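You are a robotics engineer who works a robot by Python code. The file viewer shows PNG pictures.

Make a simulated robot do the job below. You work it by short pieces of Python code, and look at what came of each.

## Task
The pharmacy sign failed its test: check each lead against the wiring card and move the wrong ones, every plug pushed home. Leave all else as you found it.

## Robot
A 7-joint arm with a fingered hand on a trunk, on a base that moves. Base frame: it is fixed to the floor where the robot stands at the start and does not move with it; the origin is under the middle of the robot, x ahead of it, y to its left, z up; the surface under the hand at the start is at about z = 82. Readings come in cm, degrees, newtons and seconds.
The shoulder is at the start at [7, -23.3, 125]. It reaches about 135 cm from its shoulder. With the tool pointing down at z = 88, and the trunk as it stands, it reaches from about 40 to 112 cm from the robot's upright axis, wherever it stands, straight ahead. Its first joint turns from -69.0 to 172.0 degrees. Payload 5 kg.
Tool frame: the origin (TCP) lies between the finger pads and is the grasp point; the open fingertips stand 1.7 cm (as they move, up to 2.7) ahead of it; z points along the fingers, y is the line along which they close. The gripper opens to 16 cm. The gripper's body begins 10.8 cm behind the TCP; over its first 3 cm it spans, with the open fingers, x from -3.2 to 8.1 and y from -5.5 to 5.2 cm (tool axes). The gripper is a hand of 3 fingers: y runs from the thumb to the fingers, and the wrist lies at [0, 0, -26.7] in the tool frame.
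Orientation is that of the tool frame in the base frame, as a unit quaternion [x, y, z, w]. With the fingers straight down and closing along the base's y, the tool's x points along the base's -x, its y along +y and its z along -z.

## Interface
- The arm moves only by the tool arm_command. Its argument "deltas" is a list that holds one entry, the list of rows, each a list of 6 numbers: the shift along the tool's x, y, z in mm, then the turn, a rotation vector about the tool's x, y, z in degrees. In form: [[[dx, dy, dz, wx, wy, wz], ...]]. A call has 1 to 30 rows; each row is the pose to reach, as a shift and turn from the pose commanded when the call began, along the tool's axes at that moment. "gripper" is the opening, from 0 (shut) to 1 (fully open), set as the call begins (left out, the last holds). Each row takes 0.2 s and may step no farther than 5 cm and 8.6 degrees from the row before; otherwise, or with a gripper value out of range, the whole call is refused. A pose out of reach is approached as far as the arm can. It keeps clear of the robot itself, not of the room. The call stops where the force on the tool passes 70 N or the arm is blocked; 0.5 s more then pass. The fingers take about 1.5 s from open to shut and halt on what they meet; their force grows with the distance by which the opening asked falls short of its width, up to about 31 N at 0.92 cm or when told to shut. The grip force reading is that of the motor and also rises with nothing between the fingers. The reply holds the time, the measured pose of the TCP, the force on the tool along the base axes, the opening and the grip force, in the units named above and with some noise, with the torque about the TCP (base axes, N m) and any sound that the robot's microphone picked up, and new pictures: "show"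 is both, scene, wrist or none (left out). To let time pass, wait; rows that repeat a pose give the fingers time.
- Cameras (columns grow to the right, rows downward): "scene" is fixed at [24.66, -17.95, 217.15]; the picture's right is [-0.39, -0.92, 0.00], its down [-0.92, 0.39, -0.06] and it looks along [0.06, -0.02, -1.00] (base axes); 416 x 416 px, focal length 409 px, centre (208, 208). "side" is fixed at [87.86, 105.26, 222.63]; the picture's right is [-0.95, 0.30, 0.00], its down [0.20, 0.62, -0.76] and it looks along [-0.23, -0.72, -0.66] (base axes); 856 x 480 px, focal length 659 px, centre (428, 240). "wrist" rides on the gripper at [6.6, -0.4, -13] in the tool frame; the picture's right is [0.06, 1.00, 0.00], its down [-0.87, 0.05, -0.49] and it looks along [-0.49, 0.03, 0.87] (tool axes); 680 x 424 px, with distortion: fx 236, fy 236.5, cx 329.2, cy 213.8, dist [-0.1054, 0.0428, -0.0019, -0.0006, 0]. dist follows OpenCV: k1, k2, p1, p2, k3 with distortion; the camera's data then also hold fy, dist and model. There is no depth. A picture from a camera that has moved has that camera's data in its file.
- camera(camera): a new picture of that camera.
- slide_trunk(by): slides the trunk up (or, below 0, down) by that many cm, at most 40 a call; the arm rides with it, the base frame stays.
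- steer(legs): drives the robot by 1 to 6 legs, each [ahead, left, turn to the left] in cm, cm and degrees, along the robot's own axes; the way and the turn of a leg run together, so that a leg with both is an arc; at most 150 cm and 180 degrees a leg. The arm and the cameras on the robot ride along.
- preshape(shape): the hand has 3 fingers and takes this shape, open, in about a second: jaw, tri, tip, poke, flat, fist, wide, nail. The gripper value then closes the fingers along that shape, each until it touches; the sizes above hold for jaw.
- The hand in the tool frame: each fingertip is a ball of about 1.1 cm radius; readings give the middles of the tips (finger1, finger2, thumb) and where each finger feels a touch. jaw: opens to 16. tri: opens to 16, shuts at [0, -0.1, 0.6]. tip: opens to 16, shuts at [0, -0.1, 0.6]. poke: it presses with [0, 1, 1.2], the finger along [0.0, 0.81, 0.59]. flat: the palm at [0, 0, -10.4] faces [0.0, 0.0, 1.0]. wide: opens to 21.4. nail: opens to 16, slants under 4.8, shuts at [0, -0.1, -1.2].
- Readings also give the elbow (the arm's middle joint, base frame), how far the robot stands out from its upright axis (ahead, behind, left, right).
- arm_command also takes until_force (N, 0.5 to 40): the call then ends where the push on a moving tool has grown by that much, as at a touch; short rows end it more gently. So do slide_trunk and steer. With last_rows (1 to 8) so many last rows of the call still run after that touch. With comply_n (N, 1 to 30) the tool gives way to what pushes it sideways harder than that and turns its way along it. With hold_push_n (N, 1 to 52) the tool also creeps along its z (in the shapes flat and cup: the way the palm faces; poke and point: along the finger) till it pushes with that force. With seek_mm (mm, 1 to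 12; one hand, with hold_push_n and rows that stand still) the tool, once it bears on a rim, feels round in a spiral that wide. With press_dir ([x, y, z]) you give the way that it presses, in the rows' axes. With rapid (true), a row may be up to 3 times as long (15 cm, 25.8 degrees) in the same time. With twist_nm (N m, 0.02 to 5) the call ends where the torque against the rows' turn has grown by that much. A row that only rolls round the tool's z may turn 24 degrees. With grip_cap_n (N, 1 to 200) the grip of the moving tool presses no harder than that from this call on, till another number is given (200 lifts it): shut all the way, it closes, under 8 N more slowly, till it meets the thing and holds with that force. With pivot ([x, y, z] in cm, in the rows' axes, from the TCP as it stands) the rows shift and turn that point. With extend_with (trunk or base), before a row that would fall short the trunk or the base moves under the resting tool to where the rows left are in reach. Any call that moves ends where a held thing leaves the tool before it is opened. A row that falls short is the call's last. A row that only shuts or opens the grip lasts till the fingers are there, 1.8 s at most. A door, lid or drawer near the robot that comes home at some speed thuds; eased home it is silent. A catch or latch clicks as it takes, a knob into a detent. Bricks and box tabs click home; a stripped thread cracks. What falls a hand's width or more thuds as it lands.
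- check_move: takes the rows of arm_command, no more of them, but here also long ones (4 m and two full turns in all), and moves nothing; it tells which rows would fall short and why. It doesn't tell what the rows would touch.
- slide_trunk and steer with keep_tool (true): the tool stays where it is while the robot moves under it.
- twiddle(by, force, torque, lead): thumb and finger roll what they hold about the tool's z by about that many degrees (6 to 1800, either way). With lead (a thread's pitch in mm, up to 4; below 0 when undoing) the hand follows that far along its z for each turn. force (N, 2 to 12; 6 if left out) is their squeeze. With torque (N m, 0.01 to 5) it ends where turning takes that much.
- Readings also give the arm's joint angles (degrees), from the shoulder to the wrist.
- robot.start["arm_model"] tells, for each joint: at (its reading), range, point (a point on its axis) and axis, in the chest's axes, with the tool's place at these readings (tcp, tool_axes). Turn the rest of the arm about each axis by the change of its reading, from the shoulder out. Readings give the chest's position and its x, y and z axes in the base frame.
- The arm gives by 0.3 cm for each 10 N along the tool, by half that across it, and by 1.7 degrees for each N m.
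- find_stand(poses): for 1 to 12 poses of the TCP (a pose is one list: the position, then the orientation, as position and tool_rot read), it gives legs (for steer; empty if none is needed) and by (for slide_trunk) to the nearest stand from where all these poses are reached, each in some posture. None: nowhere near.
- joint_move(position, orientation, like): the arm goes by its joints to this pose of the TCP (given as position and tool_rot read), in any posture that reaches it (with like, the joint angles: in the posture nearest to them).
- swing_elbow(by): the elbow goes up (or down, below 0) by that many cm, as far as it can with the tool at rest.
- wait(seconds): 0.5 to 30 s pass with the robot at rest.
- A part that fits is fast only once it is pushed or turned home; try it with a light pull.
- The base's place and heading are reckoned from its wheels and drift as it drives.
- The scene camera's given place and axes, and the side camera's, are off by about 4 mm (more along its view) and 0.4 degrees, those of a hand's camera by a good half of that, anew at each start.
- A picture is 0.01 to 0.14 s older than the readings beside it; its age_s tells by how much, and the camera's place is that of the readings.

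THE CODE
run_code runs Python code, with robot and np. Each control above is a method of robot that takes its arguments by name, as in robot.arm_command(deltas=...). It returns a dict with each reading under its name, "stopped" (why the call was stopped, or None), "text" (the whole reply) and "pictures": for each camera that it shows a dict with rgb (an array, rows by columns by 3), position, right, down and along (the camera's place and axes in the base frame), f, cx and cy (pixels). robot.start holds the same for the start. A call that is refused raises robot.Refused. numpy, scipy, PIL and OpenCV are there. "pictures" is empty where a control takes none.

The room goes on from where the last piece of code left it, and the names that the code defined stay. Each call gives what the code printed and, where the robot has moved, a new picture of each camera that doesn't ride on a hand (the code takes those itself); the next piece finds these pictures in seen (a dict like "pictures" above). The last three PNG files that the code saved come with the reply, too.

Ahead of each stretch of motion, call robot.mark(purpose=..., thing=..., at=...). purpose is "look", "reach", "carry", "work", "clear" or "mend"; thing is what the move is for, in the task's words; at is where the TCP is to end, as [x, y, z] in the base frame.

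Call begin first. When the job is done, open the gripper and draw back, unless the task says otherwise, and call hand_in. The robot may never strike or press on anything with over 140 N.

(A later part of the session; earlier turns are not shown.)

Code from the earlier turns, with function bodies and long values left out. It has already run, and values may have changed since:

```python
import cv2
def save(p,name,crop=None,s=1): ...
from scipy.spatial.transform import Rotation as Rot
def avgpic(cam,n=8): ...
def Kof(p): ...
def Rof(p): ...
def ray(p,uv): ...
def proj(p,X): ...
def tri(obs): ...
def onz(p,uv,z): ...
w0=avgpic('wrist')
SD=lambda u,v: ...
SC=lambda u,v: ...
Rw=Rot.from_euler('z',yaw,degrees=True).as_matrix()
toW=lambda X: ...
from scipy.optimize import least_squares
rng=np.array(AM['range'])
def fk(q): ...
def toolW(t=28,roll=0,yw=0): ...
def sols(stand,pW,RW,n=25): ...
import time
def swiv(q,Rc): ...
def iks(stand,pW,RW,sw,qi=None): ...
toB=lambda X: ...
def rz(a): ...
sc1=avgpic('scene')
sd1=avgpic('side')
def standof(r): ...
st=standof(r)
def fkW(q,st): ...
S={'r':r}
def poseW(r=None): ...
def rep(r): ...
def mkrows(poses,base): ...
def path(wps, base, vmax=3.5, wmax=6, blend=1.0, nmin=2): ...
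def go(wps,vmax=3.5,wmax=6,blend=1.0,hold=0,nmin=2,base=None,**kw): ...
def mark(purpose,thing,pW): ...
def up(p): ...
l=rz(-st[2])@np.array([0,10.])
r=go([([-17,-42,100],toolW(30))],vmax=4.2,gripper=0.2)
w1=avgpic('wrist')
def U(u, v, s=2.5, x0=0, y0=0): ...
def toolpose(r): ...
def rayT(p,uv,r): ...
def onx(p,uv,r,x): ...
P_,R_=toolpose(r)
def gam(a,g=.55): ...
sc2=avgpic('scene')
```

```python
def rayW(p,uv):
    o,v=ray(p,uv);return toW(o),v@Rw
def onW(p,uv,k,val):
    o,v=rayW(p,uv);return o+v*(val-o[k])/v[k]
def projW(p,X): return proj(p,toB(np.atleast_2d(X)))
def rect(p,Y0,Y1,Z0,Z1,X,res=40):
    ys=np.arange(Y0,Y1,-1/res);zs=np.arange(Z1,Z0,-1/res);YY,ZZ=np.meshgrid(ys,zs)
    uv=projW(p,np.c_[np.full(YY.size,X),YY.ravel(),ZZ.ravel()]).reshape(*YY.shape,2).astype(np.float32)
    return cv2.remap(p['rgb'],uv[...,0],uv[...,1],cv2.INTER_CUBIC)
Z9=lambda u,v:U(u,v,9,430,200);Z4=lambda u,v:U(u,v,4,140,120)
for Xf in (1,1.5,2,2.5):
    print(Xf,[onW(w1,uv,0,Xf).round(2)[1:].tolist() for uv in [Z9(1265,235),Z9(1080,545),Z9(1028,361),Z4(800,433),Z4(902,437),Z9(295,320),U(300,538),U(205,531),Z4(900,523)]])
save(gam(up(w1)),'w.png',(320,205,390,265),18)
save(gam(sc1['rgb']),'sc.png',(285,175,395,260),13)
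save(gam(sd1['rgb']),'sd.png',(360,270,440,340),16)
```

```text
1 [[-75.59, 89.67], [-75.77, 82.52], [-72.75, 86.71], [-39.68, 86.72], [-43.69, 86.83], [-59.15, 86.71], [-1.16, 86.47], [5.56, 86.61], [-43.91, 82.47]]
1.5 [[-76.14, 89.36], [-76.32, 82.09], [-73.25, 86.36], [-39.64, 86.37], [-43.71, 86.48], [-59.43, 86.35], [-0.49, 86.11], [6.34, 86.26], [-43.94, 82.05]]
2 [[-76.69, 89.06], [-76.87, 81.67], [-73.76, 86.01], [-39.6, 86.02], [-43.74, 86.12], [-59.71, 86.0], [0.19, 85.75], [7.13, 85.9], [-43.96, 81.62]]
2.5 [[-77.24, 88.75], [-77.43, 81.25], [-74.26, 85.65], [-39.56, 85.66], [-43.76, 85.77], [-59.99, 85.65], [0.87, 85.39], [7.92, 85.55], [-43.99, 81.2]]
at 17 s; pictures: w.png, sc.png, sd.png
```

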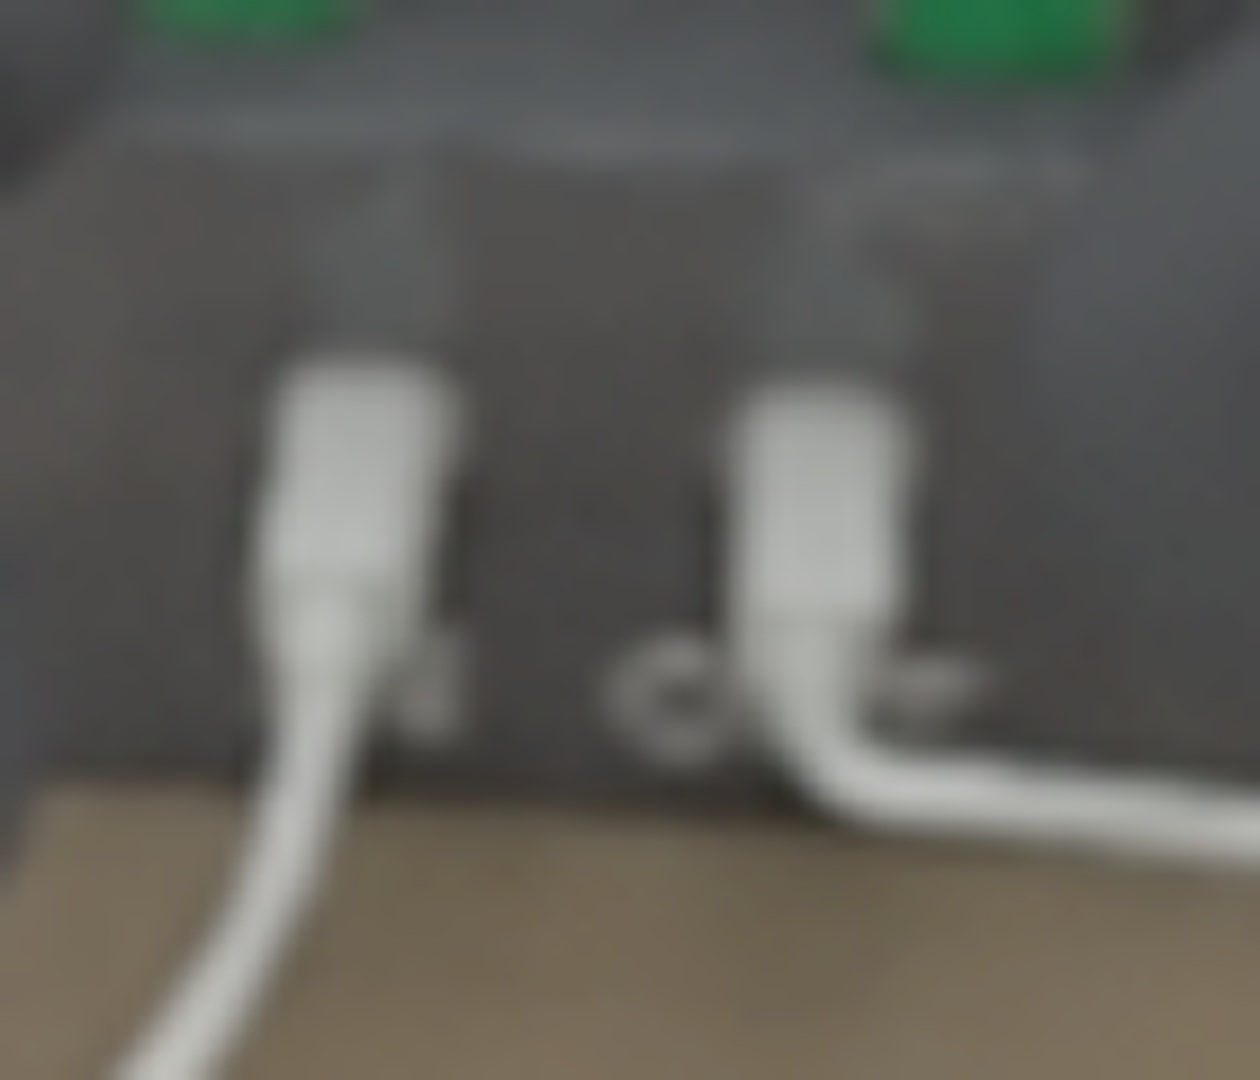

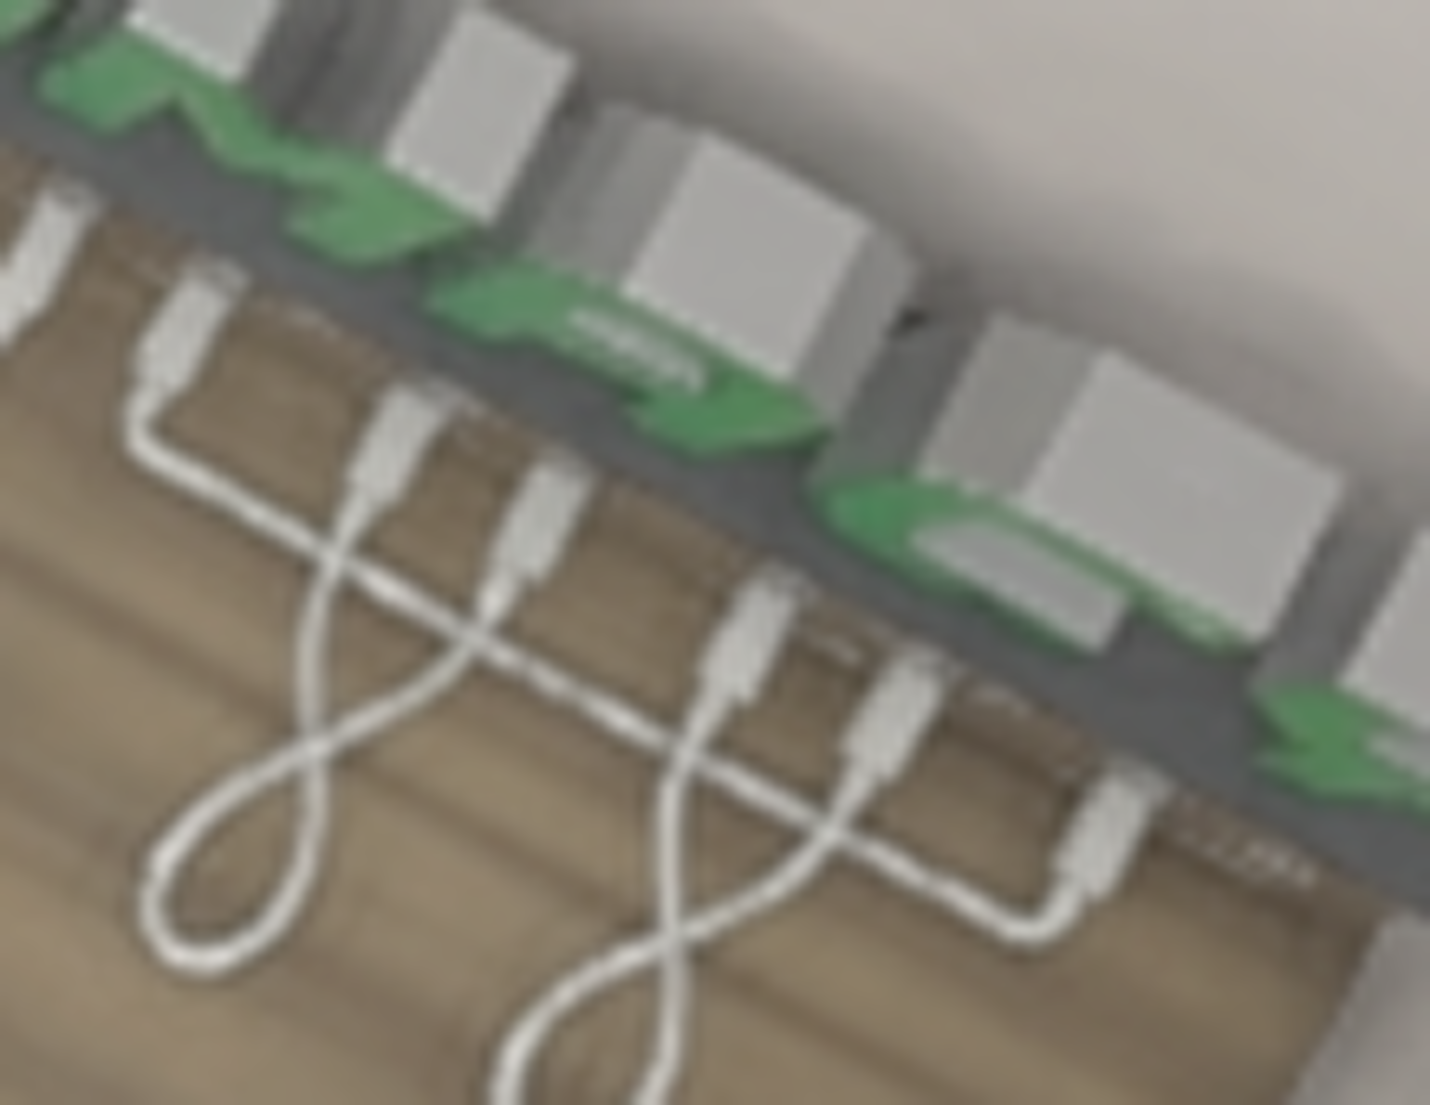

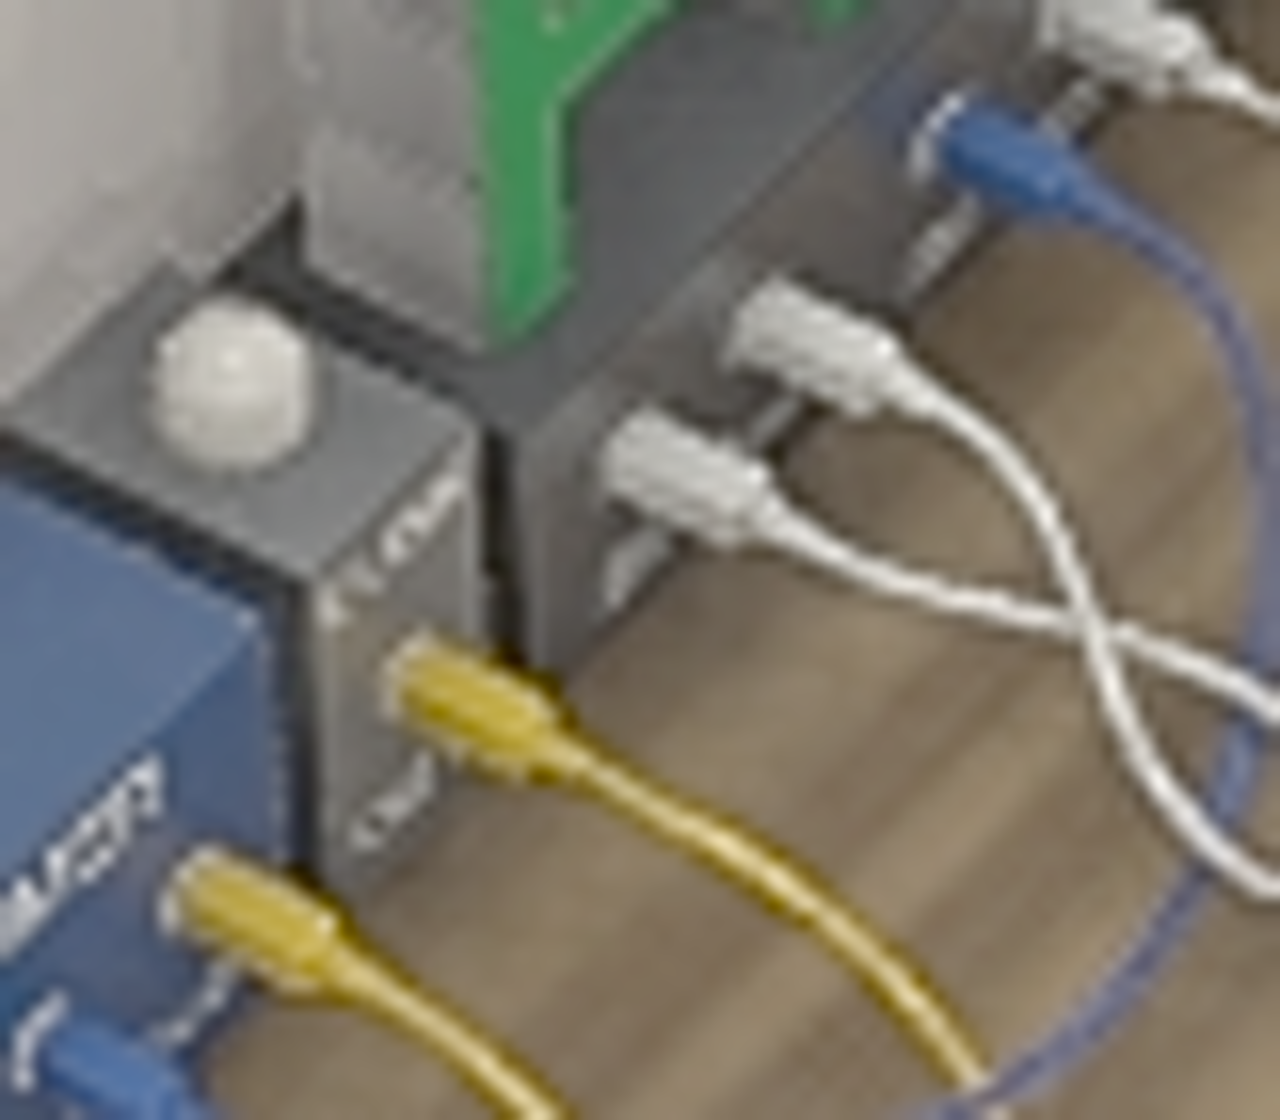

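```python
Z18=lambda u,v:U(u,v,18,320,205)
for nm,uv in dict(frontL=(738,388),frontR=(905,388),rearL=(735,622),rearR=(895,625),f8=(365,362),r8=(335,580)).items(): print(nm,onW(w1,Z18(*uv),2,86.8).round(2))
r0=robot.start
for nm,uv,x in [('thumb pip',(300,458),1.2),('thumb dip',(335,380),1.0),('f1 pip',(1050,440),2.6),('f1 dip',(985,372),2.5)]:
    print(nm,onx(w0,(uv[0]/2,uv[1]/2),r0,x).round(2))
```

```text
frontL [  1.73 -42.96  86.8 ]
frontR [  1.89 -44.44  86.8 ]
rearL [ -1.63 -42.99  86.8 ]
rearR [ -1.54 -44.3   86.8 ]
f8 [  1.79 -39.64  86.8 ]
r8 [ -1.4  -39.68  86.8 ]
thumb pip [ 1.2  -7.43 -5.08]
thumb dip [ 1.   -9.32 -0.81]
f1 pip [ 2.6   8.17 -5.09]
f1 dip [ 2.5   9.36 -1.04]
at 17 s; pictures: none, as the robot has not moved
```

```python
HW=.63;PL=3.3
def sdbox(p,c,h):
    q=np.abs(p-c)-h;return np.linalg.norm(np.maximum(q,0),axis=-1)+np.minimum(q.max(-1),0)
def plugsd(p,Y=0): return sdbox(p,np.array([-PL/2,Y,0]),np.array([PL/2,HW,HW]))
def Rg(al,be,ro):
    # ro=0: camera up, fingers right(-Y); ro>0 turns about +X (right side goes down, left side up)
    R0=np.array([[0,0,1],[0,-1,0],[1,0,0.]])
    return Rot.from_euler('z',be,degrees=True).as_matrix()@Rot.from_euler('y',al,degrees=True).as_matrix()@Rot.from_euler('x',ro,degrees=True).as_matrix()@R0
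def chain(x,sg,yt):
    tip=np.array([x,sg*yt,.55]);dip=np.array([x,sg*(yt+1.6-.1*(yt-1.75)),-1.]);pip=np.array([x,sg*(6.1+.2*(yt-1.75)),-4.8]);b=np.array([x,sg*4,-10.8])
    s=np.linspace(0,1,8)[:,None]
    return np.r_[tip+(dip-tip)*s,dip+(pip-dip)*s,pip+(b-pip)*s],np.r_[np.full(8,1.1),np.linspace(1.12,1.3,8),np.full(8,1.4)]
def hand(g):
    cs=[chain(1.5,1,g/2+1.1),chain(-1.5,1,g/2+1.1),chain(0,-1,g/2+1.2)]
    body=[[x,y,z] for x in(-2,2) for y in(-4.2,4.2) for z in(-12.3,-15.2)]
    Pn=np.r_[cs[0][0],cs[1][0],cs[2][0],body,[[6.6,-.4,-13],[0,0,-19],[0,0,-26.7]]];rad=np.r_[cs[0][1],cs[1][1],cs[2][1],[1.5]*8,[2.2,4.2,5.5]]
    return Pn,rad
def clear(p,R,g,nb=(-4,5.9,-9.9,9.9)):
    Pn,rad=hand(g);Q=Pn@R.T+p
    return np.array([(Q[:,2]+4.3-rad).min(),(-Q[:,0]-rad).min(),min((plugsd(Q,y)-rad).min() for y in nb)])
def grasp(R,d):
    def tips(v): return np.array([[1.5,v[3]/2+1.1,.6],[-1.5,v[3]/2+1.1,.6],[0,-v[3]/2-1.2,.5]])@R.T+v[:3]
    def f(v):
        T=tips(v);return np.r_[plugsd(T)-1.1,T[:,0].min()+PL-d]
    v0=np.r_[np.array([-PL+d+.3,0,0])-R@np.array([0,.2,.55]),.9]
    s=least_squares(f,v0,max_nfev=30);T=tips(s.x)
    N=(T-np.clip(T,[-PL,-HW,-HW],[0,HW,HW]))/1.1@R
    return s.x,s.cost,N,T
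res=[]
t0=time.time()
for al in (8,12,16,20,25,30,40,50):
  for be in (-25,-15,-8,0,8,15):
    for ro in range(-180,180,15):
        R=Rg(al,be,ro)
        v,cst,N,T=grasp(R,.5)
        if cst>1e-3 or v[3]<.3: continue
        c=np.minimum(clear(v[:3],R,v[3]),clear(v[:3],R,v[3]+.7))
        th=np.degrees(np.arccos(np.clip(-N[2,1],-1,1)));fz=np.degrees(np.arcsin(np.abs(N[:2,2]).max()))
        res.append((c.min(),al,be,ro,*c,v[3],th,fz))
res=np.array(res);print(time.time()-t0)
np.set_printoptions(suppress=True,linewidth=170)
print('min al be ro table face nb gap thumbang fingerang')
print(res[np.argsort(-res[:,0])][:50].round(2))
```

```text
3.2213706970214844
min al be ro table face nb gap thumbang fingerang
[[   0.47   25.     -8.    135.      0.49    0.47    0.55    0.79   13.01   25.  ]
 [   0.41   20.      0.   -135.      0.41    0.46    0.53    0.79   15.49   20.  ]
 [   0.39   20.      8.   -135.      0.42    0.67    0.39    0.76   10.62   20.  ]
 [   0.26   25.      0.    135.      0.49    0.26    0.69    0.81   18.67   25.  ]
 [   0.25   20.     -8.   -135.      0.38    0.25    0.7     0.87   20.3    20.  ]
 [   0.25   25.      8.   -135.      1.05    0.38    0.25    0.81   15.49   25.  ]
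 [   0.24   16.     -8.    150.      0.43    0.83    0.24    0.78    7.71   16.  ]
 [   0.23   16.     15.    150.      0.45    0.34    0.23    0.85   22.33   16.  ]
 [   0.22   16.      0.    150.      0.43    0.92    0.22    0.74   11.91   16.  ]
 [   0.2    16.      8.    150.      0.43    0.62    0.2     0.77   17.33   16.  ]
 [   0.2    20.      0.    150.      0.84    0.72    0.2     0.77   14.53   20.  ]
 [   0.19   20.      8.    150.      0.85    0.41    0.19    0.8    19.96   20.  ]
 [   0.19   30.     -8.    135.      1.05    0.19    0.48    0.84   17.72   30.  ]
 [   0.19   20.     15.   -135.      0.41    0.48    0.19    0.78    6.36   20.  ]
 [   0.16   25.    -15.    -60.      0.16    0.21    0.3     0.96   13.66   25.  ]
 [   0.16   25.     15.   -120.      0.16    0.21    0.72    0.96   13.66   25.  ]
 [   0.16   25.      0.   -135.      1.03    0.16    0.4     0.86   20.09   25.  ]
 [   0.16   25.      0.    150.      1.25    0.47    0.16    0.79   18.4    25.  ]
 [   0.15   25.      8.    150.      1.25    0.16    0.15    0.83   23.67   25.  ]
 [   0.15   20.     -8.    150.      0.85    0.66    0.15    0.8     9.85   20.  ]
 [   0.13   20.     15.    150.      0.86    0.13    0.22    0.88   24.85   20.  ]
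 [   0.11    8.    -25.    -30.      0.26    0.17    0.11    0.96   17.81   25.95]
 [   0.1    25.     -8.    -60.      0.14    0.1     0.29    0.98   17.43   25.73]
 [   0.1    25.      8.   -120.      0.14    0.1     0.87    0.98   17.43   25.73]
 [   0.09   30.      0.    150.      1.34    0.23    0.09    0.82   22.95   30.  ]
 [   0.09   30.      8.   -135.      1.67    0.1     0.09    0.87   20.89   30.  ]
 [   0.07   20.    -25.    -45.      0.38    0.19    0.07    0.87    4.89   23.4 ]
 [   0.06   20.    -15.   -135.      0.33    0.06    0.87    0.98   24.66   20.  ]
 [   0.06   25.      8.    135.      0.51    0.06    0.76    0.88   23.9    25.  ]
 [   0.04   20.     -8.   -150.      0.99    0.3     0.04    0.85   21.37   20.  ]
 [   0.03   25.    -25.    -45.      1.01    0.03    0.04    0.91    6.07   25.  ]
 [   0.03   12.    -25.    -30.      0.69    0.2     0.03    0.98   16.21   26.23]
 [   0.03   25.    -25.    -60.      0.16    0.03    0.33    0.97    7.28   25.  ]
 [   0.02    8.     -8.      0.      1.7     1.07    0.02    0.77    8.     11.19]
 [   0.01   25.     15.   -135.      1.05    0.29    0.01    0.82   11.25   25.  ]
 [   0.     25.     -8.    150.      1.25    0.45    0.      0.82   13.54   25.  ]
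 [   0.      8.      0.      0.      1.72    1.33    0.      0.75    0.      6.21]
 [  -0.01   25.      0.    -60.      0.1    -0.01    0.26    1.03   21.49   24.37]
 [  -0.01   25.      0.   -120.      0.1    -0.01    1.08    1.03   21.49   24.37]
 [  -0.01   30.    -15.    120.      0.47   -0.01    0.64    1.     17.2    30.  ]
 [  -0.02   12.    -25.     30.      0.08   -0.02    0.2     1.02   27.57   21.93]
 [  -0.03   20.     15.    135.     -0.03    0.19    0.9     0.89   24.64   20.  ]
 [  -0.03   20.    -15.     45.     -0.03    0.19    0.15    0.89   24.64   20.  ]
 [  -0.03   12.    -15.     30.      0.04    0.55   -0.03    0.82   20.01   12.44]
 [  -0.04   30.      0.    135.      1.06   -0.04    0.6     0.88   23.13   30.  ]
 [  -0.04   20.    -15.   -150.      0.96    0.01   -0.04    0.96   25.58   20.  ]
 [  -0.04   25.     -8.   -150.      2.1     0.05   -0.04    0.88   25.73   25.  ]
 [  -0.04   12.    -25.     15.      1.15   -0.04   -0.03    1.02   31.5    16.44]
 [  -0.05   12.     -8.      0.      1.71    0.96   -0.05    0.79    8.     14.35]
 [  -0.05   20.      8.    135.     -0.05    0.37    0.81    0.8    20.     20.  ]]
at 17 s; pictures: none, as the robot has not moved
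```

```python
from scipy.optimize import linprog
print('table edge',onW(w1,U(1400,658),2,81.9),onW(w1,U(1690,912),2,81.9),'band top',onW(w1,U(1690,895),2,81.9))
for Xw in (9,10,11): print('corner',Xw,onW(w1,U(1462,350),0,Xw),onW(w1,U(1680,12),0,Xw), onW(sd1,(513,120),0,Xw))
print('card',tri([(w1,U(977,277)),(sc1,(150+748/4,20+606/4))]),toW(tri([(w1,U(977,277)),(sc1,(150+748/4,20+606/4))])[0]))
ang=np.arange(8)*np.pi/4
def quality(R,T,mu=.9,F=28):
    C=np.clip(T,[-PL,-HW,-HW],[0,HW,HW]);N=(C-T);N/=np.linalg.norm(N,axis=1)[:,None]
    cols=[];yf=np.zeros((3,24))
    for i in range(3):
        a=np.cross(N[i],[.3,.5,.81]);a/=np.linalg.norm(a);b=np.cross(N[i],a)
        for k,t in enumerate(ang):
            f=N[i]+mu*(np.cos(t)*a+np.sin(t)*b);cols.append(np.r_[f,np.cross(C[i]-[1.2,0,0],f)]);yf[i,i*8+k]=f@R[:,1]
    G=np.array(cols).T;out=[]
    for w in ([1,0,0],[-1,0,0],[0,1,0],[0,-1,0],[0,0,1],[0,0,-1]):
        A=np.r_[np.c_[G,np.r_[w,0,0,0]],[np.r_[yf[2],0]]]
        s=linprog(np.r_[np.zeros(24),-1],A_eq=A,b_eq=np.r_[np.zeros(6),F],A_ub=np.c_[np.r_[yf[:2],np.ones((1,24))],np.zeros(3)],b_ub=[-.2*F,-.2*F,3.2*F],bounds=(0,None))
        out.append(-s.fun if s.status==0 else 0)
    return np.array(out)
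res=[];t0=time.time();rs=np.random.RandomState(1)
while time.time()-t0<40:
    al,be,ro,d=rs.uniform(3,85),rs.uniform(-45,45),rs.uniform(-180,180),rs.uniform(-.5,.7)
    R=Rg(al,be,ro);v,cst,N,T=grasp(R,d)
    if cst>1e-3 or v[3]<.2: continue
    c=np.minimum(clear(v[:3],R,v[3]),clear(v[:3],R,v[3]+.6))
    if c.min()<-.05: continue
    res.append((c.min(),al,be,ro,d,*c,v[3],PL+T[2,0],*quality(R,T)))
res=np.array(res);print(len(res))
ok=res[(res[:,10]>15)&(res[:,11]>15)&(res[:,12:].min(1)>1.5)]
print('min al be ro d table face nb gap dthumb pull push lat..')
print(ok[np.argsort(-ok[:,0])][:60].round(2))
```

```text
20768 , 103.18795911]), [0.36, 0.36]) [ 10.24928574 -46.27572683 103.18795911]
599
min al be ro d table face nb gap dthumb pull push lat..
[[   0.68   30.92  -12.36  132.16   -0.36    1.08    1.07    0.68    0.84    1.02   31.75   67.44    9.29    3.77   15.97    4.37]
 [   0.58   33.69  -12.62  119.14   -0.35    0.95    0.58    0.95    1.05    1.47   16.86   38.84    5.62    2.43   19.44    1.52]
 [   0.52    5.96   -7.07   -2.95   -0.13    1.61    1.82    0.52    0.75    0.3    36.73   65.8     9.16    5.26    8.61    6.66]
 [   0.51   22.3   -12.86  140.48   -0.28    0.53    1.24    0.51    0.77    0.47   29.41   62.94   11.26    3.     12.26    3.86]
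 [   0.5    32.02  -24.8   107.27   -0.39    0.5     0.55    1.12    1.19    1.51   21.99   57.25   11.5     2.99   16.88    2.49]
 [   0.47   32.21  -35.56  104.     -0.34    0.47    0.5     0.53    1.25    1.58   27.48   57.1    15.78    3.04   17.18    3.09]
 [   0.46    5.03  -10.53   -4.02   -0.28    1.18    1.79    0.46    0.74    0.31   29.65   69.93   10.16    4.16    6.84    8.7 ]
 [   0.45    6.43   -3.91   -7.03   -0.3     1.74    2.19    0.45    0.7    -0.06   41.77   55.86    6.69    5.92    5.86    7.64]
 [   0.39    7.6   -19.88  -28.79   -0.33    0.39    1.35    0.44    0.83    0.73   30.65   61.4    11.21    3.64   11.62    5.56]
 [   0.39    4.48   -0.85   11.11   -0.46    0.82    2.49    0.39    0.57   -0.36   21.46   91.04    6.15    3.      3.15    5.5 ]
 [   0.39   17.78    8.96 -141.86   -0.42    0.72    1.64    0.39    0.65   -0.2    27.75   85.02    7.65    4.62   11.6     3.3 ]
 [   0.36   19.3     8.8   146.74    0.25    0.57    0.67    0.36    0.79    1.39   27.64   19.03    2.11   12.23   10.03    3.21]
 [   0.35   14.52    1.15  -11.76   -0.49    2.08    2.      0.35    0.57   -0.43   21.04   80.71    4.51    3.02    3.78    5.57]
 [   0.35   18.49   -7.2   -44.55   -0.45    0.35    1.72    0.38    0.56   -0.45   32.2    82.17    4.66    5.35    5.14    3.76]
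 [   0.34   10.48  -11.63   -0.44   -0.44    1.76    1.76    0.34    0.73    0.34   30.59   72.76    9.63    4.41    5.73    9.28]
 [   0.34   35.88  -18.16  130.29   -0.37    1.28    0.82    0.34    0.93    1.17   19.65   66.53   11.55    1.96   16.38    2.53]
 [   0.33   16.89   -7.11  -30.57   -0.43    1.29    1.73    0.33    0.67   -0.18   32.1    74.87    4.49    6.67    7.83    4.16]
 [   0.32   10.95   -4.83  -25.77   -0.41    1.11    2.03    0.32    0.65   -0.21   43.59   72.88    3.88    4.88    6.01    6.06]
 [   0.31   32.47  -12.48 -102.31   -0.46    0.53    0.31    1.21    1.27   -0.46   37.78   25.32    2.77    4.95   22.38    4.26]
 [   0.3     5.29   -2.96   -4.12    0.01    1.29    1.95    0.3     0.74    0.19   45.69   57.22    7.82    6.57    9.43    5.32]
 [   0.29   19.04  -10.41 -163.93   -0.34    0.41    1.22    0.29    0.79   -0.34   16.1    58.29    7.96    9.28   10.07    1.75]
 [   0.28   22.12    5.11  135.32   -0.44    0.28    1.28    0.83    0.74    0.77   31.16   49.21    2.31   12.14    9.37    2.06]
 [   0.27    4.81  -11.76   -4.12   -0.19    1.06    1.63    0.27    0.77    0.46   25.52   75.48   11.47    3.61    7.96    7.89]
 [   0.26   24.34    2.81 -152.12   -0.45    2.14    1.49    0.26    0.63   -0.39   20.52   81.79    4.36    4.1     7.51    2.76]
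 [   0.26   21.37   -3.59  150.02   -0.3     1.03    1.51    0.26    0.76    0.52   46.73   64.66    8.23    4.68   10.53    6.02]
 [   0.25   20.04    0.93 -131.87   -0.46    0.25    1.45    0.92    0.7    -0.46   21.6    39.32    3.97    9.61    6.53    1.72]
 [   0.24   35.53  -39.34  102.43   -0.28    0.85    0.25    0.24    1.33    1.82   27.41   53.12   14.94    2.48   17.97    2.2 ]
 [   0.24   17.55    7.81  143.14   -0.46    0.24    1.52    0.59    0.7     0.54   32.6    56.67    2.29   12.07    4.72    3.69]
 [   0.23   18.89    9.76  149.43    0.26    0.7     0.66    0.23    0.8     1.4    27.16   18.74    2.46   12.1     9.81    4.  ]
 [   0.22   28.21  -17.55  137.22   -0.35    1.03    0.98    0.22    0.84    0.64   22.07   64.62   14.65    2.13   13.03    2.91]
 [   0.22   15.53    0.9   -16.18   -0.41    2.16    1.87    0.22    0.62   -0.39   24.96   78.37    5.21    3.64    5.02    4.67]
 [   0.22   30.43  -32.61  103.95   -0.24    0.22    0.45    0.78    1.24    1.63   27.76   47.89   16.33    2.31   17.75    2.13]
 [   0.21   19.64   -1.71 -161.01   -0.37    0.62    1.61    0.21    0.67   -0.37   28.36   75.82    4.68    6.24    7.06    3.09]
 [   0.21   21.69  -18.29  134.48   -0.49    0.21    1.33    0.45    0.73    0.22   17.84   83.29   12.23    1.9     8.      4.41]
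 [   0.2    15.32   -8.66  -34.35   -0.24    0.74    1.58    0.2     0.72    0.04   24.41   69.8     6.97    8.9    11.53    3.07]
 [   0.19    5.54   -1.1   -11.06   -0.15    1.23    2.1     0.19    0.72   -0.1    41.33   56.34    8.02    5.9     7.14    6.43]
 [   0.18    3.11  -13.14   16.25    0.19    0.18    1.25    0.18    0.79    0.84   16.3    50.58   12.51    2.45    4.36    9.2 ]
 [   0.16   13.15    4.04  150.01   -0.48    0.16    1.92    0.32    0.66    0.18   25.87   80.13    4.95    9.19    3.94   11.73]
 [   0.16    8.45  -14.59   -1.56   -0.49    1.78    1.69    0.16    0.73    0.39   25.25   80.69    8.37    3.55    5.21   10.12]
 [   0.16   29.37    9.97  150.51   -0.42    1.45    0.82    0.16    0.86    1.22   22.53   56.65    2.52   12.11    7.28    5.1 ]
 [   0.15   17.15   -2.05 -135.5    -0.46    0.15    1.58    0.88    0.66   -0.46   32.39   48.38    6.33    8.66    6.67    2.46]
 [   0.14   15.48   -0.88   -9.35   -0.19    2.      1.63    0.14    0.77    0.03   38.75   47.21    6.69    9.13    9.8     3.29]
 [   0.13   17.92    7.25   -1.3    -0.32    1.89    1.57    0.13    0.77   -0.32   47.87   64.78    4.03    7.49    8.33    2.39]
 [   0.13    6.77    6.53   -4.9    -0.45    1.84    2.03    0.13    0.67   -0.45   20.27   88.71    9.81    2.9     7.45    6.37]
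 [   0.13   17.44   17.17 -135.27   -0.17    0.13    1.18    0.37    0.76    0.38   15.34   58.77    3.96    9.71   16.54    1.59]
 [   0.12   15.88    6.63 -145.22    0.2     0.13    1.16    0.12    0.74    0.35   15.65   58.04    7.61    7.95   16.06    1.84]
 [   0.12   15.64   29.89 -140.18   -0.44    0.24    1.12    0.12    0.89    0.97   22.28   71.03    4.79   13.96   11.23    2.65]
 [   0.12    6.23   -5.16    0.32    0.67    1.69    1.12    0.12    0.75    1.01   40.49   64.58   10.34    7.06   11.66    6.58]
 [   0.12    6.19   -7.25  -13.63    0.07    1.17    1.65    0.12    0.76    0.47   33.4    65.96   10.19    4.67   10.62    4.05]
 [   0.12   39.71  -10.01  146.38   -0.36    1.43    0.74    0.12    0.87    1.14   32.81   16.63   13.01    2.83   16.74    1.66]
 [   0.11   22.38   -8.83  155.74   -0.38    1.41    1.41    0.11    0.84    0.18   38.51   37.14   13.64    1.87   10.48    2.01]
 [   0.11   22.26   -3.94  -12.17   -0.23    2.15    1.32    0.11    0.82    0.22   17.5    57.18    4.98    9.05   11.71    1.78]
 [   0.11   44.16   -5.79   -5.87   -0.36    2.34    0.49    0.11    1.02    0.72   20.5    68.91    3.09   13.11   12.87    1.97]
 [   0.1    17.9    -7.07   10.43   -0.42    1.56    1.66    0.1     0.76    0.44   41.03   66.42    8.24    6.59    7.7     7.44]
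 [   0.09   15.55   -2.65  153.5     0.32    0.43    1.15    0.09    0.76    0.85   69.66   16.42   10.1     4.4    14.39    2.48]
 [   0.08   45.41   -5.33   -5.82   -0.36    2.39    0.45    0.08    1.03    0.71   17.28   66.29    2.45   14.     12.05    1.53]
 [   0.08   11.61  -10.     13.68   -0.09    1.2     1.39    0.08    0.77    0.7    28.95   48.78   10.04    4.67    8.08    6.59]
 [   0.07   15.64    2.3   145.19    0.38    0.07    0.95    0.44    0.72    1.15   58.07   24.      4.99    8.65   13.52    4.36]
 [   0.06   12.58  -20.21  -22.71   -0.48    1.57    1.41    0.06    0.84    0.67   23.71   61.94    9.72    3.51   11.04    5.7 ]
 [   0.06   14.58   12.09 -138.77    0.04    0.06    1.23    0.35    0.73    0.42   19.32   39.82    4.42    9.22   16.88    2.14]]
at 17 s; pictures: none, as the robot has not moved
```

```python
print('table edge',onW(w1,U(1400,658),2,81.9).round(1),onW(w1,U(1690,912),2,81.9).round(1),'band top',onW(w1,U(1690,895),2,81.9).round(1))
for Xw in (9.5,10,10.5): print('corner',Xw,onW(w1,U(1462,350),0,Xw).round(1),onW(w1,U(1680,12),0,Xw).round(1), onW(sd1,(513,120),0,Xw).round(1))
st=standof(S['r']);print(np.round(st,1))
for zc in (151.8,135):
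  s2=(st[0],st[1],st[2],zc)
  for Y,R in [(0,Rg(7,-5,0)),(-30,Rg(7,-5,0)),(-59,Rg(7,-5,0)),(-69,Rg(7,-5,0)),(-73.5,Rg(15,-15,-30))]:
    qi=np.array([30,30,-30,100,-30,-20,130.])
    for sw in (10,30,50,70,100):
        q,e,cst=iks(s2,np.array([-1.3,Y,86.2]),R,sw,qi);qi=q;print('  ',Y,sw,q.round(0),e.round(0),round(cst,3))
```

```text
table edge [  1.1 -78.   81.9] [-13.9 -78.   81.9] band top [-13.1 -78.9  81.9]
corner 9.5 [  9.5 -78.6 101. ] [  9.5 -78.1 116.1] [  9.5 -81.7 102.2]
corner 10 [ 10.  -79.1 100.9] [ 10.  -78.5 116.2] [ 10.  -82.8 101.5]
corner 10.5 [ 10.5 -79.6 100.8] [ 10.5 -79.  116.3] [ 10.5 -83.8 100.8]
[-67.   14.9 -29.3 151.9]
   0 10 [ -1.  10. -55.  96.  31.  -6.  96.] [-75. -15.  96.] 0.0
   0 30 [ 10.  16. -73.  94.  45. -12. 106.] [-69. -24.  98.] 0.0
   0 50 [ 23.  18. -91.  93.  58. -20. 115.] [-61. -31. 102.] 0.0
   0 70 [  35.   16. -109.   91.   70.  -29.  122.] [-52. -34. 106.] 0.0
   0 100 [  48.    9. -130.   89.   84.  -42.  129.] [-41. -33. 113.] 0.003
   -30 10 [ -6.   6.  -9.  94. -15.  -3.  95.] [-77. -12.  96.] 0.0
   -30 30 [ -2.  18. -26.  94.   1.  -2. 106.] [-79. -23.  98.] 0.0
   -30 50 [  6.  29. -44.  94.  17.  -3. 117.] [-77. -34. 102.] 0.0
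   -30 70 [ 18.  36. -66.  93.  32.  -7. 128.] [-73. -42. 107.] 0.0
   -30 100 [  40.   38. -101.   91.   52.  -17.  143.] [-62. -50. 116.] 0.0
   -59 10 [ 11.  10.  15.  71. -42.   2.  92.] [-65. -25.  99.] 0.0
   -59 30 [ 10.  20.  -2.  73. -27.   9. 105.] [-71. -32. 101.] 0.0
   -59 50 [ 12.  30. -21.  74. -10.  13. 120.] [-74. -39. 105.] 0.0
   -59 70 [ 18.  39. -42.  74.   7.  13. 135.] [-74. -46. 110.] 0.0
   -59 100 [ 36.  46. -80.  72.  32.   7. 156.] [-69. -54. 119.] 0.0
   -69 10 [ 20.  15.  18.  56. -47.   5.  88.] [-61. -33. 102.] 0.0
   -69 30 [ 18.  23.   0.  59. -33.  14. 102.] [-66. -37. 104.] 0.0
   -69 50 [ 19.  32. -19.  61. -16.  20. 119.] [-70. -42. 107.] 0.0
   -69 70 [ 23.  39. -40.  62.   2.  22. 136.] [-71. -48. 112.] 0.0
   -69 100 [ 38.  45. -77.  60.  28.  17. 161.] [-67. -54. 119.] 0.0
   -73.5 10 [ 19.  14.  17.  63. -36.  -6.  63.] [-61. -32. 102.] 0.0
   -73.5 30 [ 17.  23.  -1.  64. -25.   0.  78.] [-67. -37. 104.] 0.0
   -73.5 50 [ 19.  32. -19.  65. -12.   5.  94.] [-70. -43. 108.] 0.0
   -73.5 70 [ 25.  40. -41.  66.   2.   6. 109.] [-71. -49. 113.] 0.0
   -73.5 100 [ 41.  47. -79.  64.  22.   2. 133.] [-67. -56. 122.] 0.0
   0 10 [ -0.  10. -55. 114.  33. -23.  87.] [-74. -16.  79.] 0.0
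   0 30 [ 13.  17. -71. 113.  47. -27.  94.] [-67. -27.  82.] 0.0
   0 50 [ 27.  20. -89. 112.  62. -33. 101.] [-58. -34.  87.] 0.0
   0 70 [  41.   18. -107.  111.   76.  -39.  106.] [-49. -38.  94.] 0.0
   0 100 [  49.   16. -117.  110.   84.  -44.  109.] [-43. -39.  98.] 0.067
   -30 10 [ -5.   7.  -8. 112. -17. -21. 101.] [-76. -14.  79.] 0.0
   -30 30 [ -1.  21. -22. 112.  -3. -19. 110.] [-79. -26.  82.] 0.0
   -30 50 [  7.  33. -40. 112.  12. -20. 118.] [-78. -38.  88.] 0.0
   -30 70 [ 21.  42. -61. 112.  27. -22. 127.] [-74. -48.  95.] 0.0
   -30 100 [  49.   46. -102.  110.   48.  -29.  139.] [-63. -57. 108.] 0.0
   -59 10 [ 11.  11.  16.  90. -44. -12. 106.] [-66. -26.  82.] 0.0
   -59 30 [  9.  24.   1.  92. -30.  -6. 116.] [-73. -34.  85.] 0.0
   -59 50 [ 11.  36. -16.  92. -14.  -2. 128.] [-77. -43.  91.] 0.0
   -59 70 [ 18.  47. -36.  93.   2.  -1. 139.] [-78. -51.  99.] 0.0
   -59 100 [ 44.  57. -80.  92.  25.  -4. 157.] [-74. -60. 112.] 0.0
   -69 10 [ 18.  16.  20.  78. -49.  -8. 104.] [-63. -33.  85.] 0.0
   -69 30 [ 15.  27.   4.  80. -35.   0. 115.] [-70. -39.  88.] 0.0
   -69 50 [ 16.  38. -14.  81. -20.   6. 128.] [-75. -46.  93.] 0.0
   -69 70 [ 23.  48. -35.  82.  -3.   8. 141.] [-76. -52. 100.] 0.0
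   -69 100 [ 45.  57. -78.  81.  21.   5. 161.] [-73. -60. 112.] 0.0
   -73.5 10 [ 19.  16.  18.  81. -41. -21.  76.] [-62. -33.  86.] 0.0
   -73.5 30 [ 17.  27.   3.  82. -30. -14.  89.] [-69. -40.  89.] 0.0
   -73.5 50 [ 18.  39. -15.  83. -18.  -9. 102.] [-74. -47.  94.] 0.0
   -73.5 70 [ 25.  49. -36.  84.  -5.  -7. 115.] [-76. -54. 102.] 0.0
   -73.5 100 [ 51.  59. -81.  83.  15.  -9. 135.] [-73. -61. 115.] 0.0
at 17 s; pictures: none, as the robot has not moved
```

```python
for al,be,ro in [(29,0,-90),(29,-6,-90),(27,0,-75),(25,-8,-70),(22,-8,-60)]:
  for d in (-.7,-.5,-.3,0):
    R=Rg(al,be,ro);v,cst,N,T=grasp(R,d);Pn,rad=hand(v[3]+.6);Q=Pn@R.T+v[:3]
    print(al,be,ro,d,v.round(2),np.minimum(clear(v[:3],R,v[3]),clear(v[:3],R,v[3]+.6)).round(2),'s15',clear(v[:3],R,v[3]+.6,(4,))[2].round(2),(Q[:,1]-rad).min().round(1),(T[:,0]+PL).round(2),quality(R,T,.8).round(1))
qa=np.array(S['r']['joint angles'])
qb,e,cst=iks(st,np.array([-9,-59.7,92.]),Rg(29,0,-90),60,np.array([20,35,-30,80,-20,-10,30.]));print(qb.round(0),cst)
for f in np.linspace(0,1,11):
    a,b,p=fkW(qa+(qb-qa)*f,st);print('   ',a.round(0),p[3].round(0),p[5].round(0),b[:,2].round(2))
```

```text
29 0 -90 -0.7 [-3.63  0.    0.22  0.94] [0.08 1.14 0.9 ] s15 1.0 -5.5 [ 0.96  0.96 -0.7 ] [45.7 34.7  4.3  3.8  8.1  6.2]
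29 0 -90 -0.5 [-3.39 -0.    0.16  1.09] [-0.    0.87  0.9 ] s15 1.0 -5.5 [ 1.23  1.23 -0.5 ] [34.5 32.5  3.7  3.3 16.2  5.8]
29 0 -90 -0.3 [-3.17  0.    0.12  1.18] [-0.05  0.63  0.9 ] s15 1.0 -5.5 [ 1.47  1.47 -0.3 ] [31.   7.9  3.2  3.4 25.1  1.7]
29 0 -90 0 [-2.86  0.    0.1   1.22] [-0.07  0.3   0.9 ] s15 1.0 -5.5 [ 1.8  1.8 -0. ] [ 0.   0.   0.   0.  27.6  0. ]
29 -6 -90 -0.7 [-3.63  0.13  0.23  0.95] [0.08 0.99 0.91] s15 1.02 -2.9 [ 1.11  0.8  -0.7 ] [23.5 34.8  6.4  1.2  9.   2. ]
29 -6 -90 -0.5 [-3.39  0.14  0.16  1.1 ] [0.   0.72 0.91] s15 1.02 -2.9 [ 1.38  1.07 -0.5 ] [13.8 31.2  6.1  0.8 16.3  1.3]
29 -6 -90 -0.3 [-3.17  0.14  0.12  1.19] [-0.05  0.47  0.91] s15 1.02 -2.9 [ 1.63  1.31 -0.3 ] [10.3  8.   5.9  0.6 25.6  0.9]
29 -6 -90 0 [-2.86  0.14  0.1   1.24] [-0.07  0.15  0.91] s15 1.02 -2.9 [ 1.95  1.63 -0.  ] [ 0.   0.   0.   0.  28.4  0. ]
27 0 -75 -0.7 [-3.72  0.15  0.17  0.9 ] [-0.04  1.15  0.58] s15 1.46 -5.4 [ 0.97  0.61 -0.7 ] [18.8 33.3  8.8  0.1  7.9  0.1]
27 0 -75 -0.5 [-3.49  0.17  0.1   1.05] [-0.12  0.88  0.58] s15 1.46 -5.3 [ 1.23  0.88 -0.5 ] [ 0.   0.   9.3  0.  15.4  0. ]
27 0 -75 -0.3 [-3.27  0.18  0.06  1.14] [-0.16  0.64  0.58] s15 1.46 -5.3 [ 1.47  1.12 -0.3 ] [ 0.   0.  10.4  0.  21.5  0. ]
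27 0 -75 0 [-2.96  0.19  0.04  1.19] [-0.19  0.32  0.58] s15 1.46 -5.3 [1.79 1.44 0.  ] [ 0.   0.   0.   0.  22.8  0. ]
25 -8 -70 -0.7 [-3.89  0.32  0.16  0.84] [-0.14  1.25  0.48] s15 1.61 -4.3 [ 0.89  0.07 -0.7 ] [ 0.   0.  11.8  0.   6.3  0. ]
25 -8 -70 -0.5 [-3.66  0.34  0.1   0.99] [-0.21  1.    0.48] s15 1.56 -4.2 [ 1.14  0.31 -0.5 ] [ 0.   0.  12.4  0.  11.6  0. ]
25 -8 -70 -0.3 [-3.45  0.36  0.06  1.07] [-0.25  0.78  0.48] s15 1.53 -4.2 [ 1.37  0.54 -0.3 ] [ 0.   0.  13.8  0.  17.5  0. ]
25 -8 -70 0 [-3.14  0.37  0.04  1.11] [-0.28  0.46  0.48] s15 1.49 -4.2 [ 1.68  0.86 -0.  ] [ 0.   0.   0.   0.  18.9  0. ]
22 -8 -60 -0.7 [-4.08  0.41  0.11  0.62] [-0.1   1.58  0.42] s15 1.27 -4.9 [ 0.59 -0.33 -0.7 ] [17.3 59.1  7.   2.7  2.   1.8]
22 -8 -60 -0.5 [-3.86  0.41  0.05  0.8 ] [-0.18  1.34  0.33] s15 1.22 -4.9 [ 0.83 -0.09 -0.5 ] [11.4 21.   9.   0.6  5.9  0.4]
22 -8 -60 -0.3 [-3.65  0.43  0.01  0.88] [-0.22  1.12  0.29] s15 1.16 -4.9 [ 1.05  0.13 -0.3 ] [ 0.  16.3  9.1  0.  10.2  0. ]
22 -8 -60 0 [-3.34  0.44 -0.    0.92] [-0.24  0.81  0.29] s15 1.1 -4.9 [ 1.36  0.44 -0.  ] [ 0.   0.   4.3  0.  17.3  0. ]
[ 11.  44. -18.  91. -30. -10.  43.] 1.159162499169282e-21
    [-17. -42. 101.] [-54. -60. 166.] [-30. -42. 124.] [ 0.5  -0.01 -0.87]
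    [-19. -55. 106.] [-64. -62. 168.] [-33. -51. 128.] [ 0.54 -0.15 -0.83]
    [-23. -66. 110.] [-74. -62. 167.] [-38. -59. 131.] [ 0.56 -0.26 -0.79]
    [-29. -74. 111.] [-84. -62. 164.] [-44. -65. 131.] [ 0.57 -0.33 -0.75]
    [-34. -80. 111.] [-91. -61. 159.] [-49. -70. 130.] [ 0.58 -0.37 -0.73]
    [-37. -82. 108.] [-96. -59. 152.] [-53. -72. 127.] [ 0.6  -0.38 -0.71]
    [-38. -82. 104.] [-99. -57. 143.] [-55. -73. 122.] [ 0.63 -0.35 -0.69]
    [-35. -80.  99.] [-99. -55. 134.] [-53. -72. 117.] [ 0.68 -0.3  -0.67]
    [-29. -75.  94.] [-95. -52. 126.] [-49. -69. 111.] [ 0.75 -0.22 -0.63]
    [-20. -68.  92.] [-89. -50. 118.] [-42. -65. 107.] [ 0.81 -0.12 -0.57]
    [ -9. -60.  92.] [-81. -47. 112.] [-32. -60. 105.] [ 0.87  0.   -0.48]
at 17 s; pictures: none, as the robot has not moved
```

```python
from scipy.optimize import minimize
Pn,rad=hand(3.2)
def pathinfo(qs,n=9):
    ps=[];wall=[];zs=[]
    for a,b in zip(qs[:-1],qs[1:]):
        for f in np.linspace(0,1,n):
            p,R,J=fkW(a+(b-a)*f,st);Q=Pn@R.T+p;ps.append(p)
            wall.append(min((Q[:,1]-rad).min(),J[4][1]-7,J[3][1]-10.5));zs.append((Q[:,2]-rad).min())
    ps=np.array(ps);return np.linalg.norm(np.diff(ps,axis=0),axis=1).sum(),min(wall),min(zs),ps
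qb,e,cst=iks(st,np.array([-12,-57,94.]),Rg(30,0,-90),60,qb)
def cost(q):
    l,w,z,_=pathinfo([qa,q,qb]);return l+10*max(0,-72.5-w)**2+10*max(0,90-z)**2+.002*(np.sum((q-qa)**2)+np.sum((q-qb)**2))
s=minimize(cost,(qa+qb)/2+np.array([0,0,0,25,0,0,0]),bounds=[(a+3,b-3) for a,b in rng],method='SLSQP')
qv=s.x;l,w,z,ps=pathinfo([qa,qv,qb]);print(qv.round(0),qb.round(0),l,w,z);print(ps.round(0))
```

```text
[-25.  93.  -5. 123. -12.  -8.  37.] [  6.  44. -14.  98. -32. -13.  45.] 58.11670597293346 -72.71822866697431 89.53537970212015
[[-17. -42. 101.]
 [-19. -48. 104.]
 [-22. -52. 106.]
 [-25. -56. 108.]
 [-27. -58. 109.]
 [-29. -59. 110.]
 [-30. -59. 110.]
 [-31. -58. 110.]
 [-31. -56. 110.]
 [-31. -56. 110.]
 [-30. -59. 109.]
 [-30. -62. 107.]
 [-28. -63. 105.]
 [-27. -64. 102.]
 [-24. -63. 100.]
 [-21. -62.  97.]
 [-17. -60.  95.]
 [-12. -57.  94.]]
at 17 s; pictures: none, as the robot has not moved
```

```python
def jm(pW,RW,like):
    r=rep(robot.joint_move(position=toB(pW).round(2).tolist(),orientation=Rot.from_matrix(Rw@RW).as_quat().round(5).tolist(),like=np.round(like,1).tolist()));S['cmd']=None;return r
def rep(r):
    S['r']=r;p,R=poseW(r)
    e=Rot.from_matrix(R@Rg(0,0,0).T).as_euler('xyz',degrees=True)
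    print('t',r['time'],'stop',r['stopped'],'p',p.round(2),'al/be/ro',np.round([e[1],e[2],e[0]],1),'F',(np.array(r['contact_force'])@Rw).round(1),'M',(np.array(r['moment'])@Rw).round(2),'open',r['opening'],'grip',r['grip_force'],'elb',toW(r['elbow']).round(0),'q',np.round(r['joint angles']).astype(int).tolist(),'tips',r['fingertips'])
    known=('time','position','tool_rot','contact_force','moment','opening','grip_force','shape','joint angles','elbow','trunk travel','robot x','stands out','chest','fingertips:','joints allow')
    for l in r['text'].split('\n'):
        if not l.startswith(known): print('   >',l)
    return r
r1=S['r']
mark('reach','white lead plug in letter C IN',[-12,-57,94])
p,R,_=fkW(qv,st);r=jm(p,R,qv)
if not r['stopped'] and abs(r['joint angles'][1]-93)<12:
    r=jm([-12,-57,94.],Rg(30,0,-90),qb)
w2=avgpic('wrist');r2=r
save(gam(np.rot90(w2['rgb'],1),.7),'w.png',s=2.2)
```

```text
t 20.6 stop None p [-30.39 -56.16 109.99] al/be/ro [  39.8    2.1 -131.6] F [-0.5 -0.1  0.5] M [ 0.03  0.   -0.01] open 3.2 grip 0.0 elb [-95. -60. 155.] q [-28, 96, -4, 123, -10, -8, 39] tips [[1.49, 2.67, 0.63], [-1.48, 2.74, 0.59], [-0.01, -2.83, 0.5]]
t 25.6 stop None p [-11.92 -57.1   93.85] al/be/ro [ 30.1   0.1 -89.9] F [-0.1  0.2  0.1] M [ 0.03 -0.03 -0.03] open 3.2 grip 0.2 elb [-84. -46. 112.] q [6, 44, -14, 99, -32, -14, 45] tips [[1.49, 2.67, 0.63], [-1.48, 2.74, 0.59], [-0.01, -2.83, 0.5]]
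at 26 s; pictures: scene, side, w.png
```

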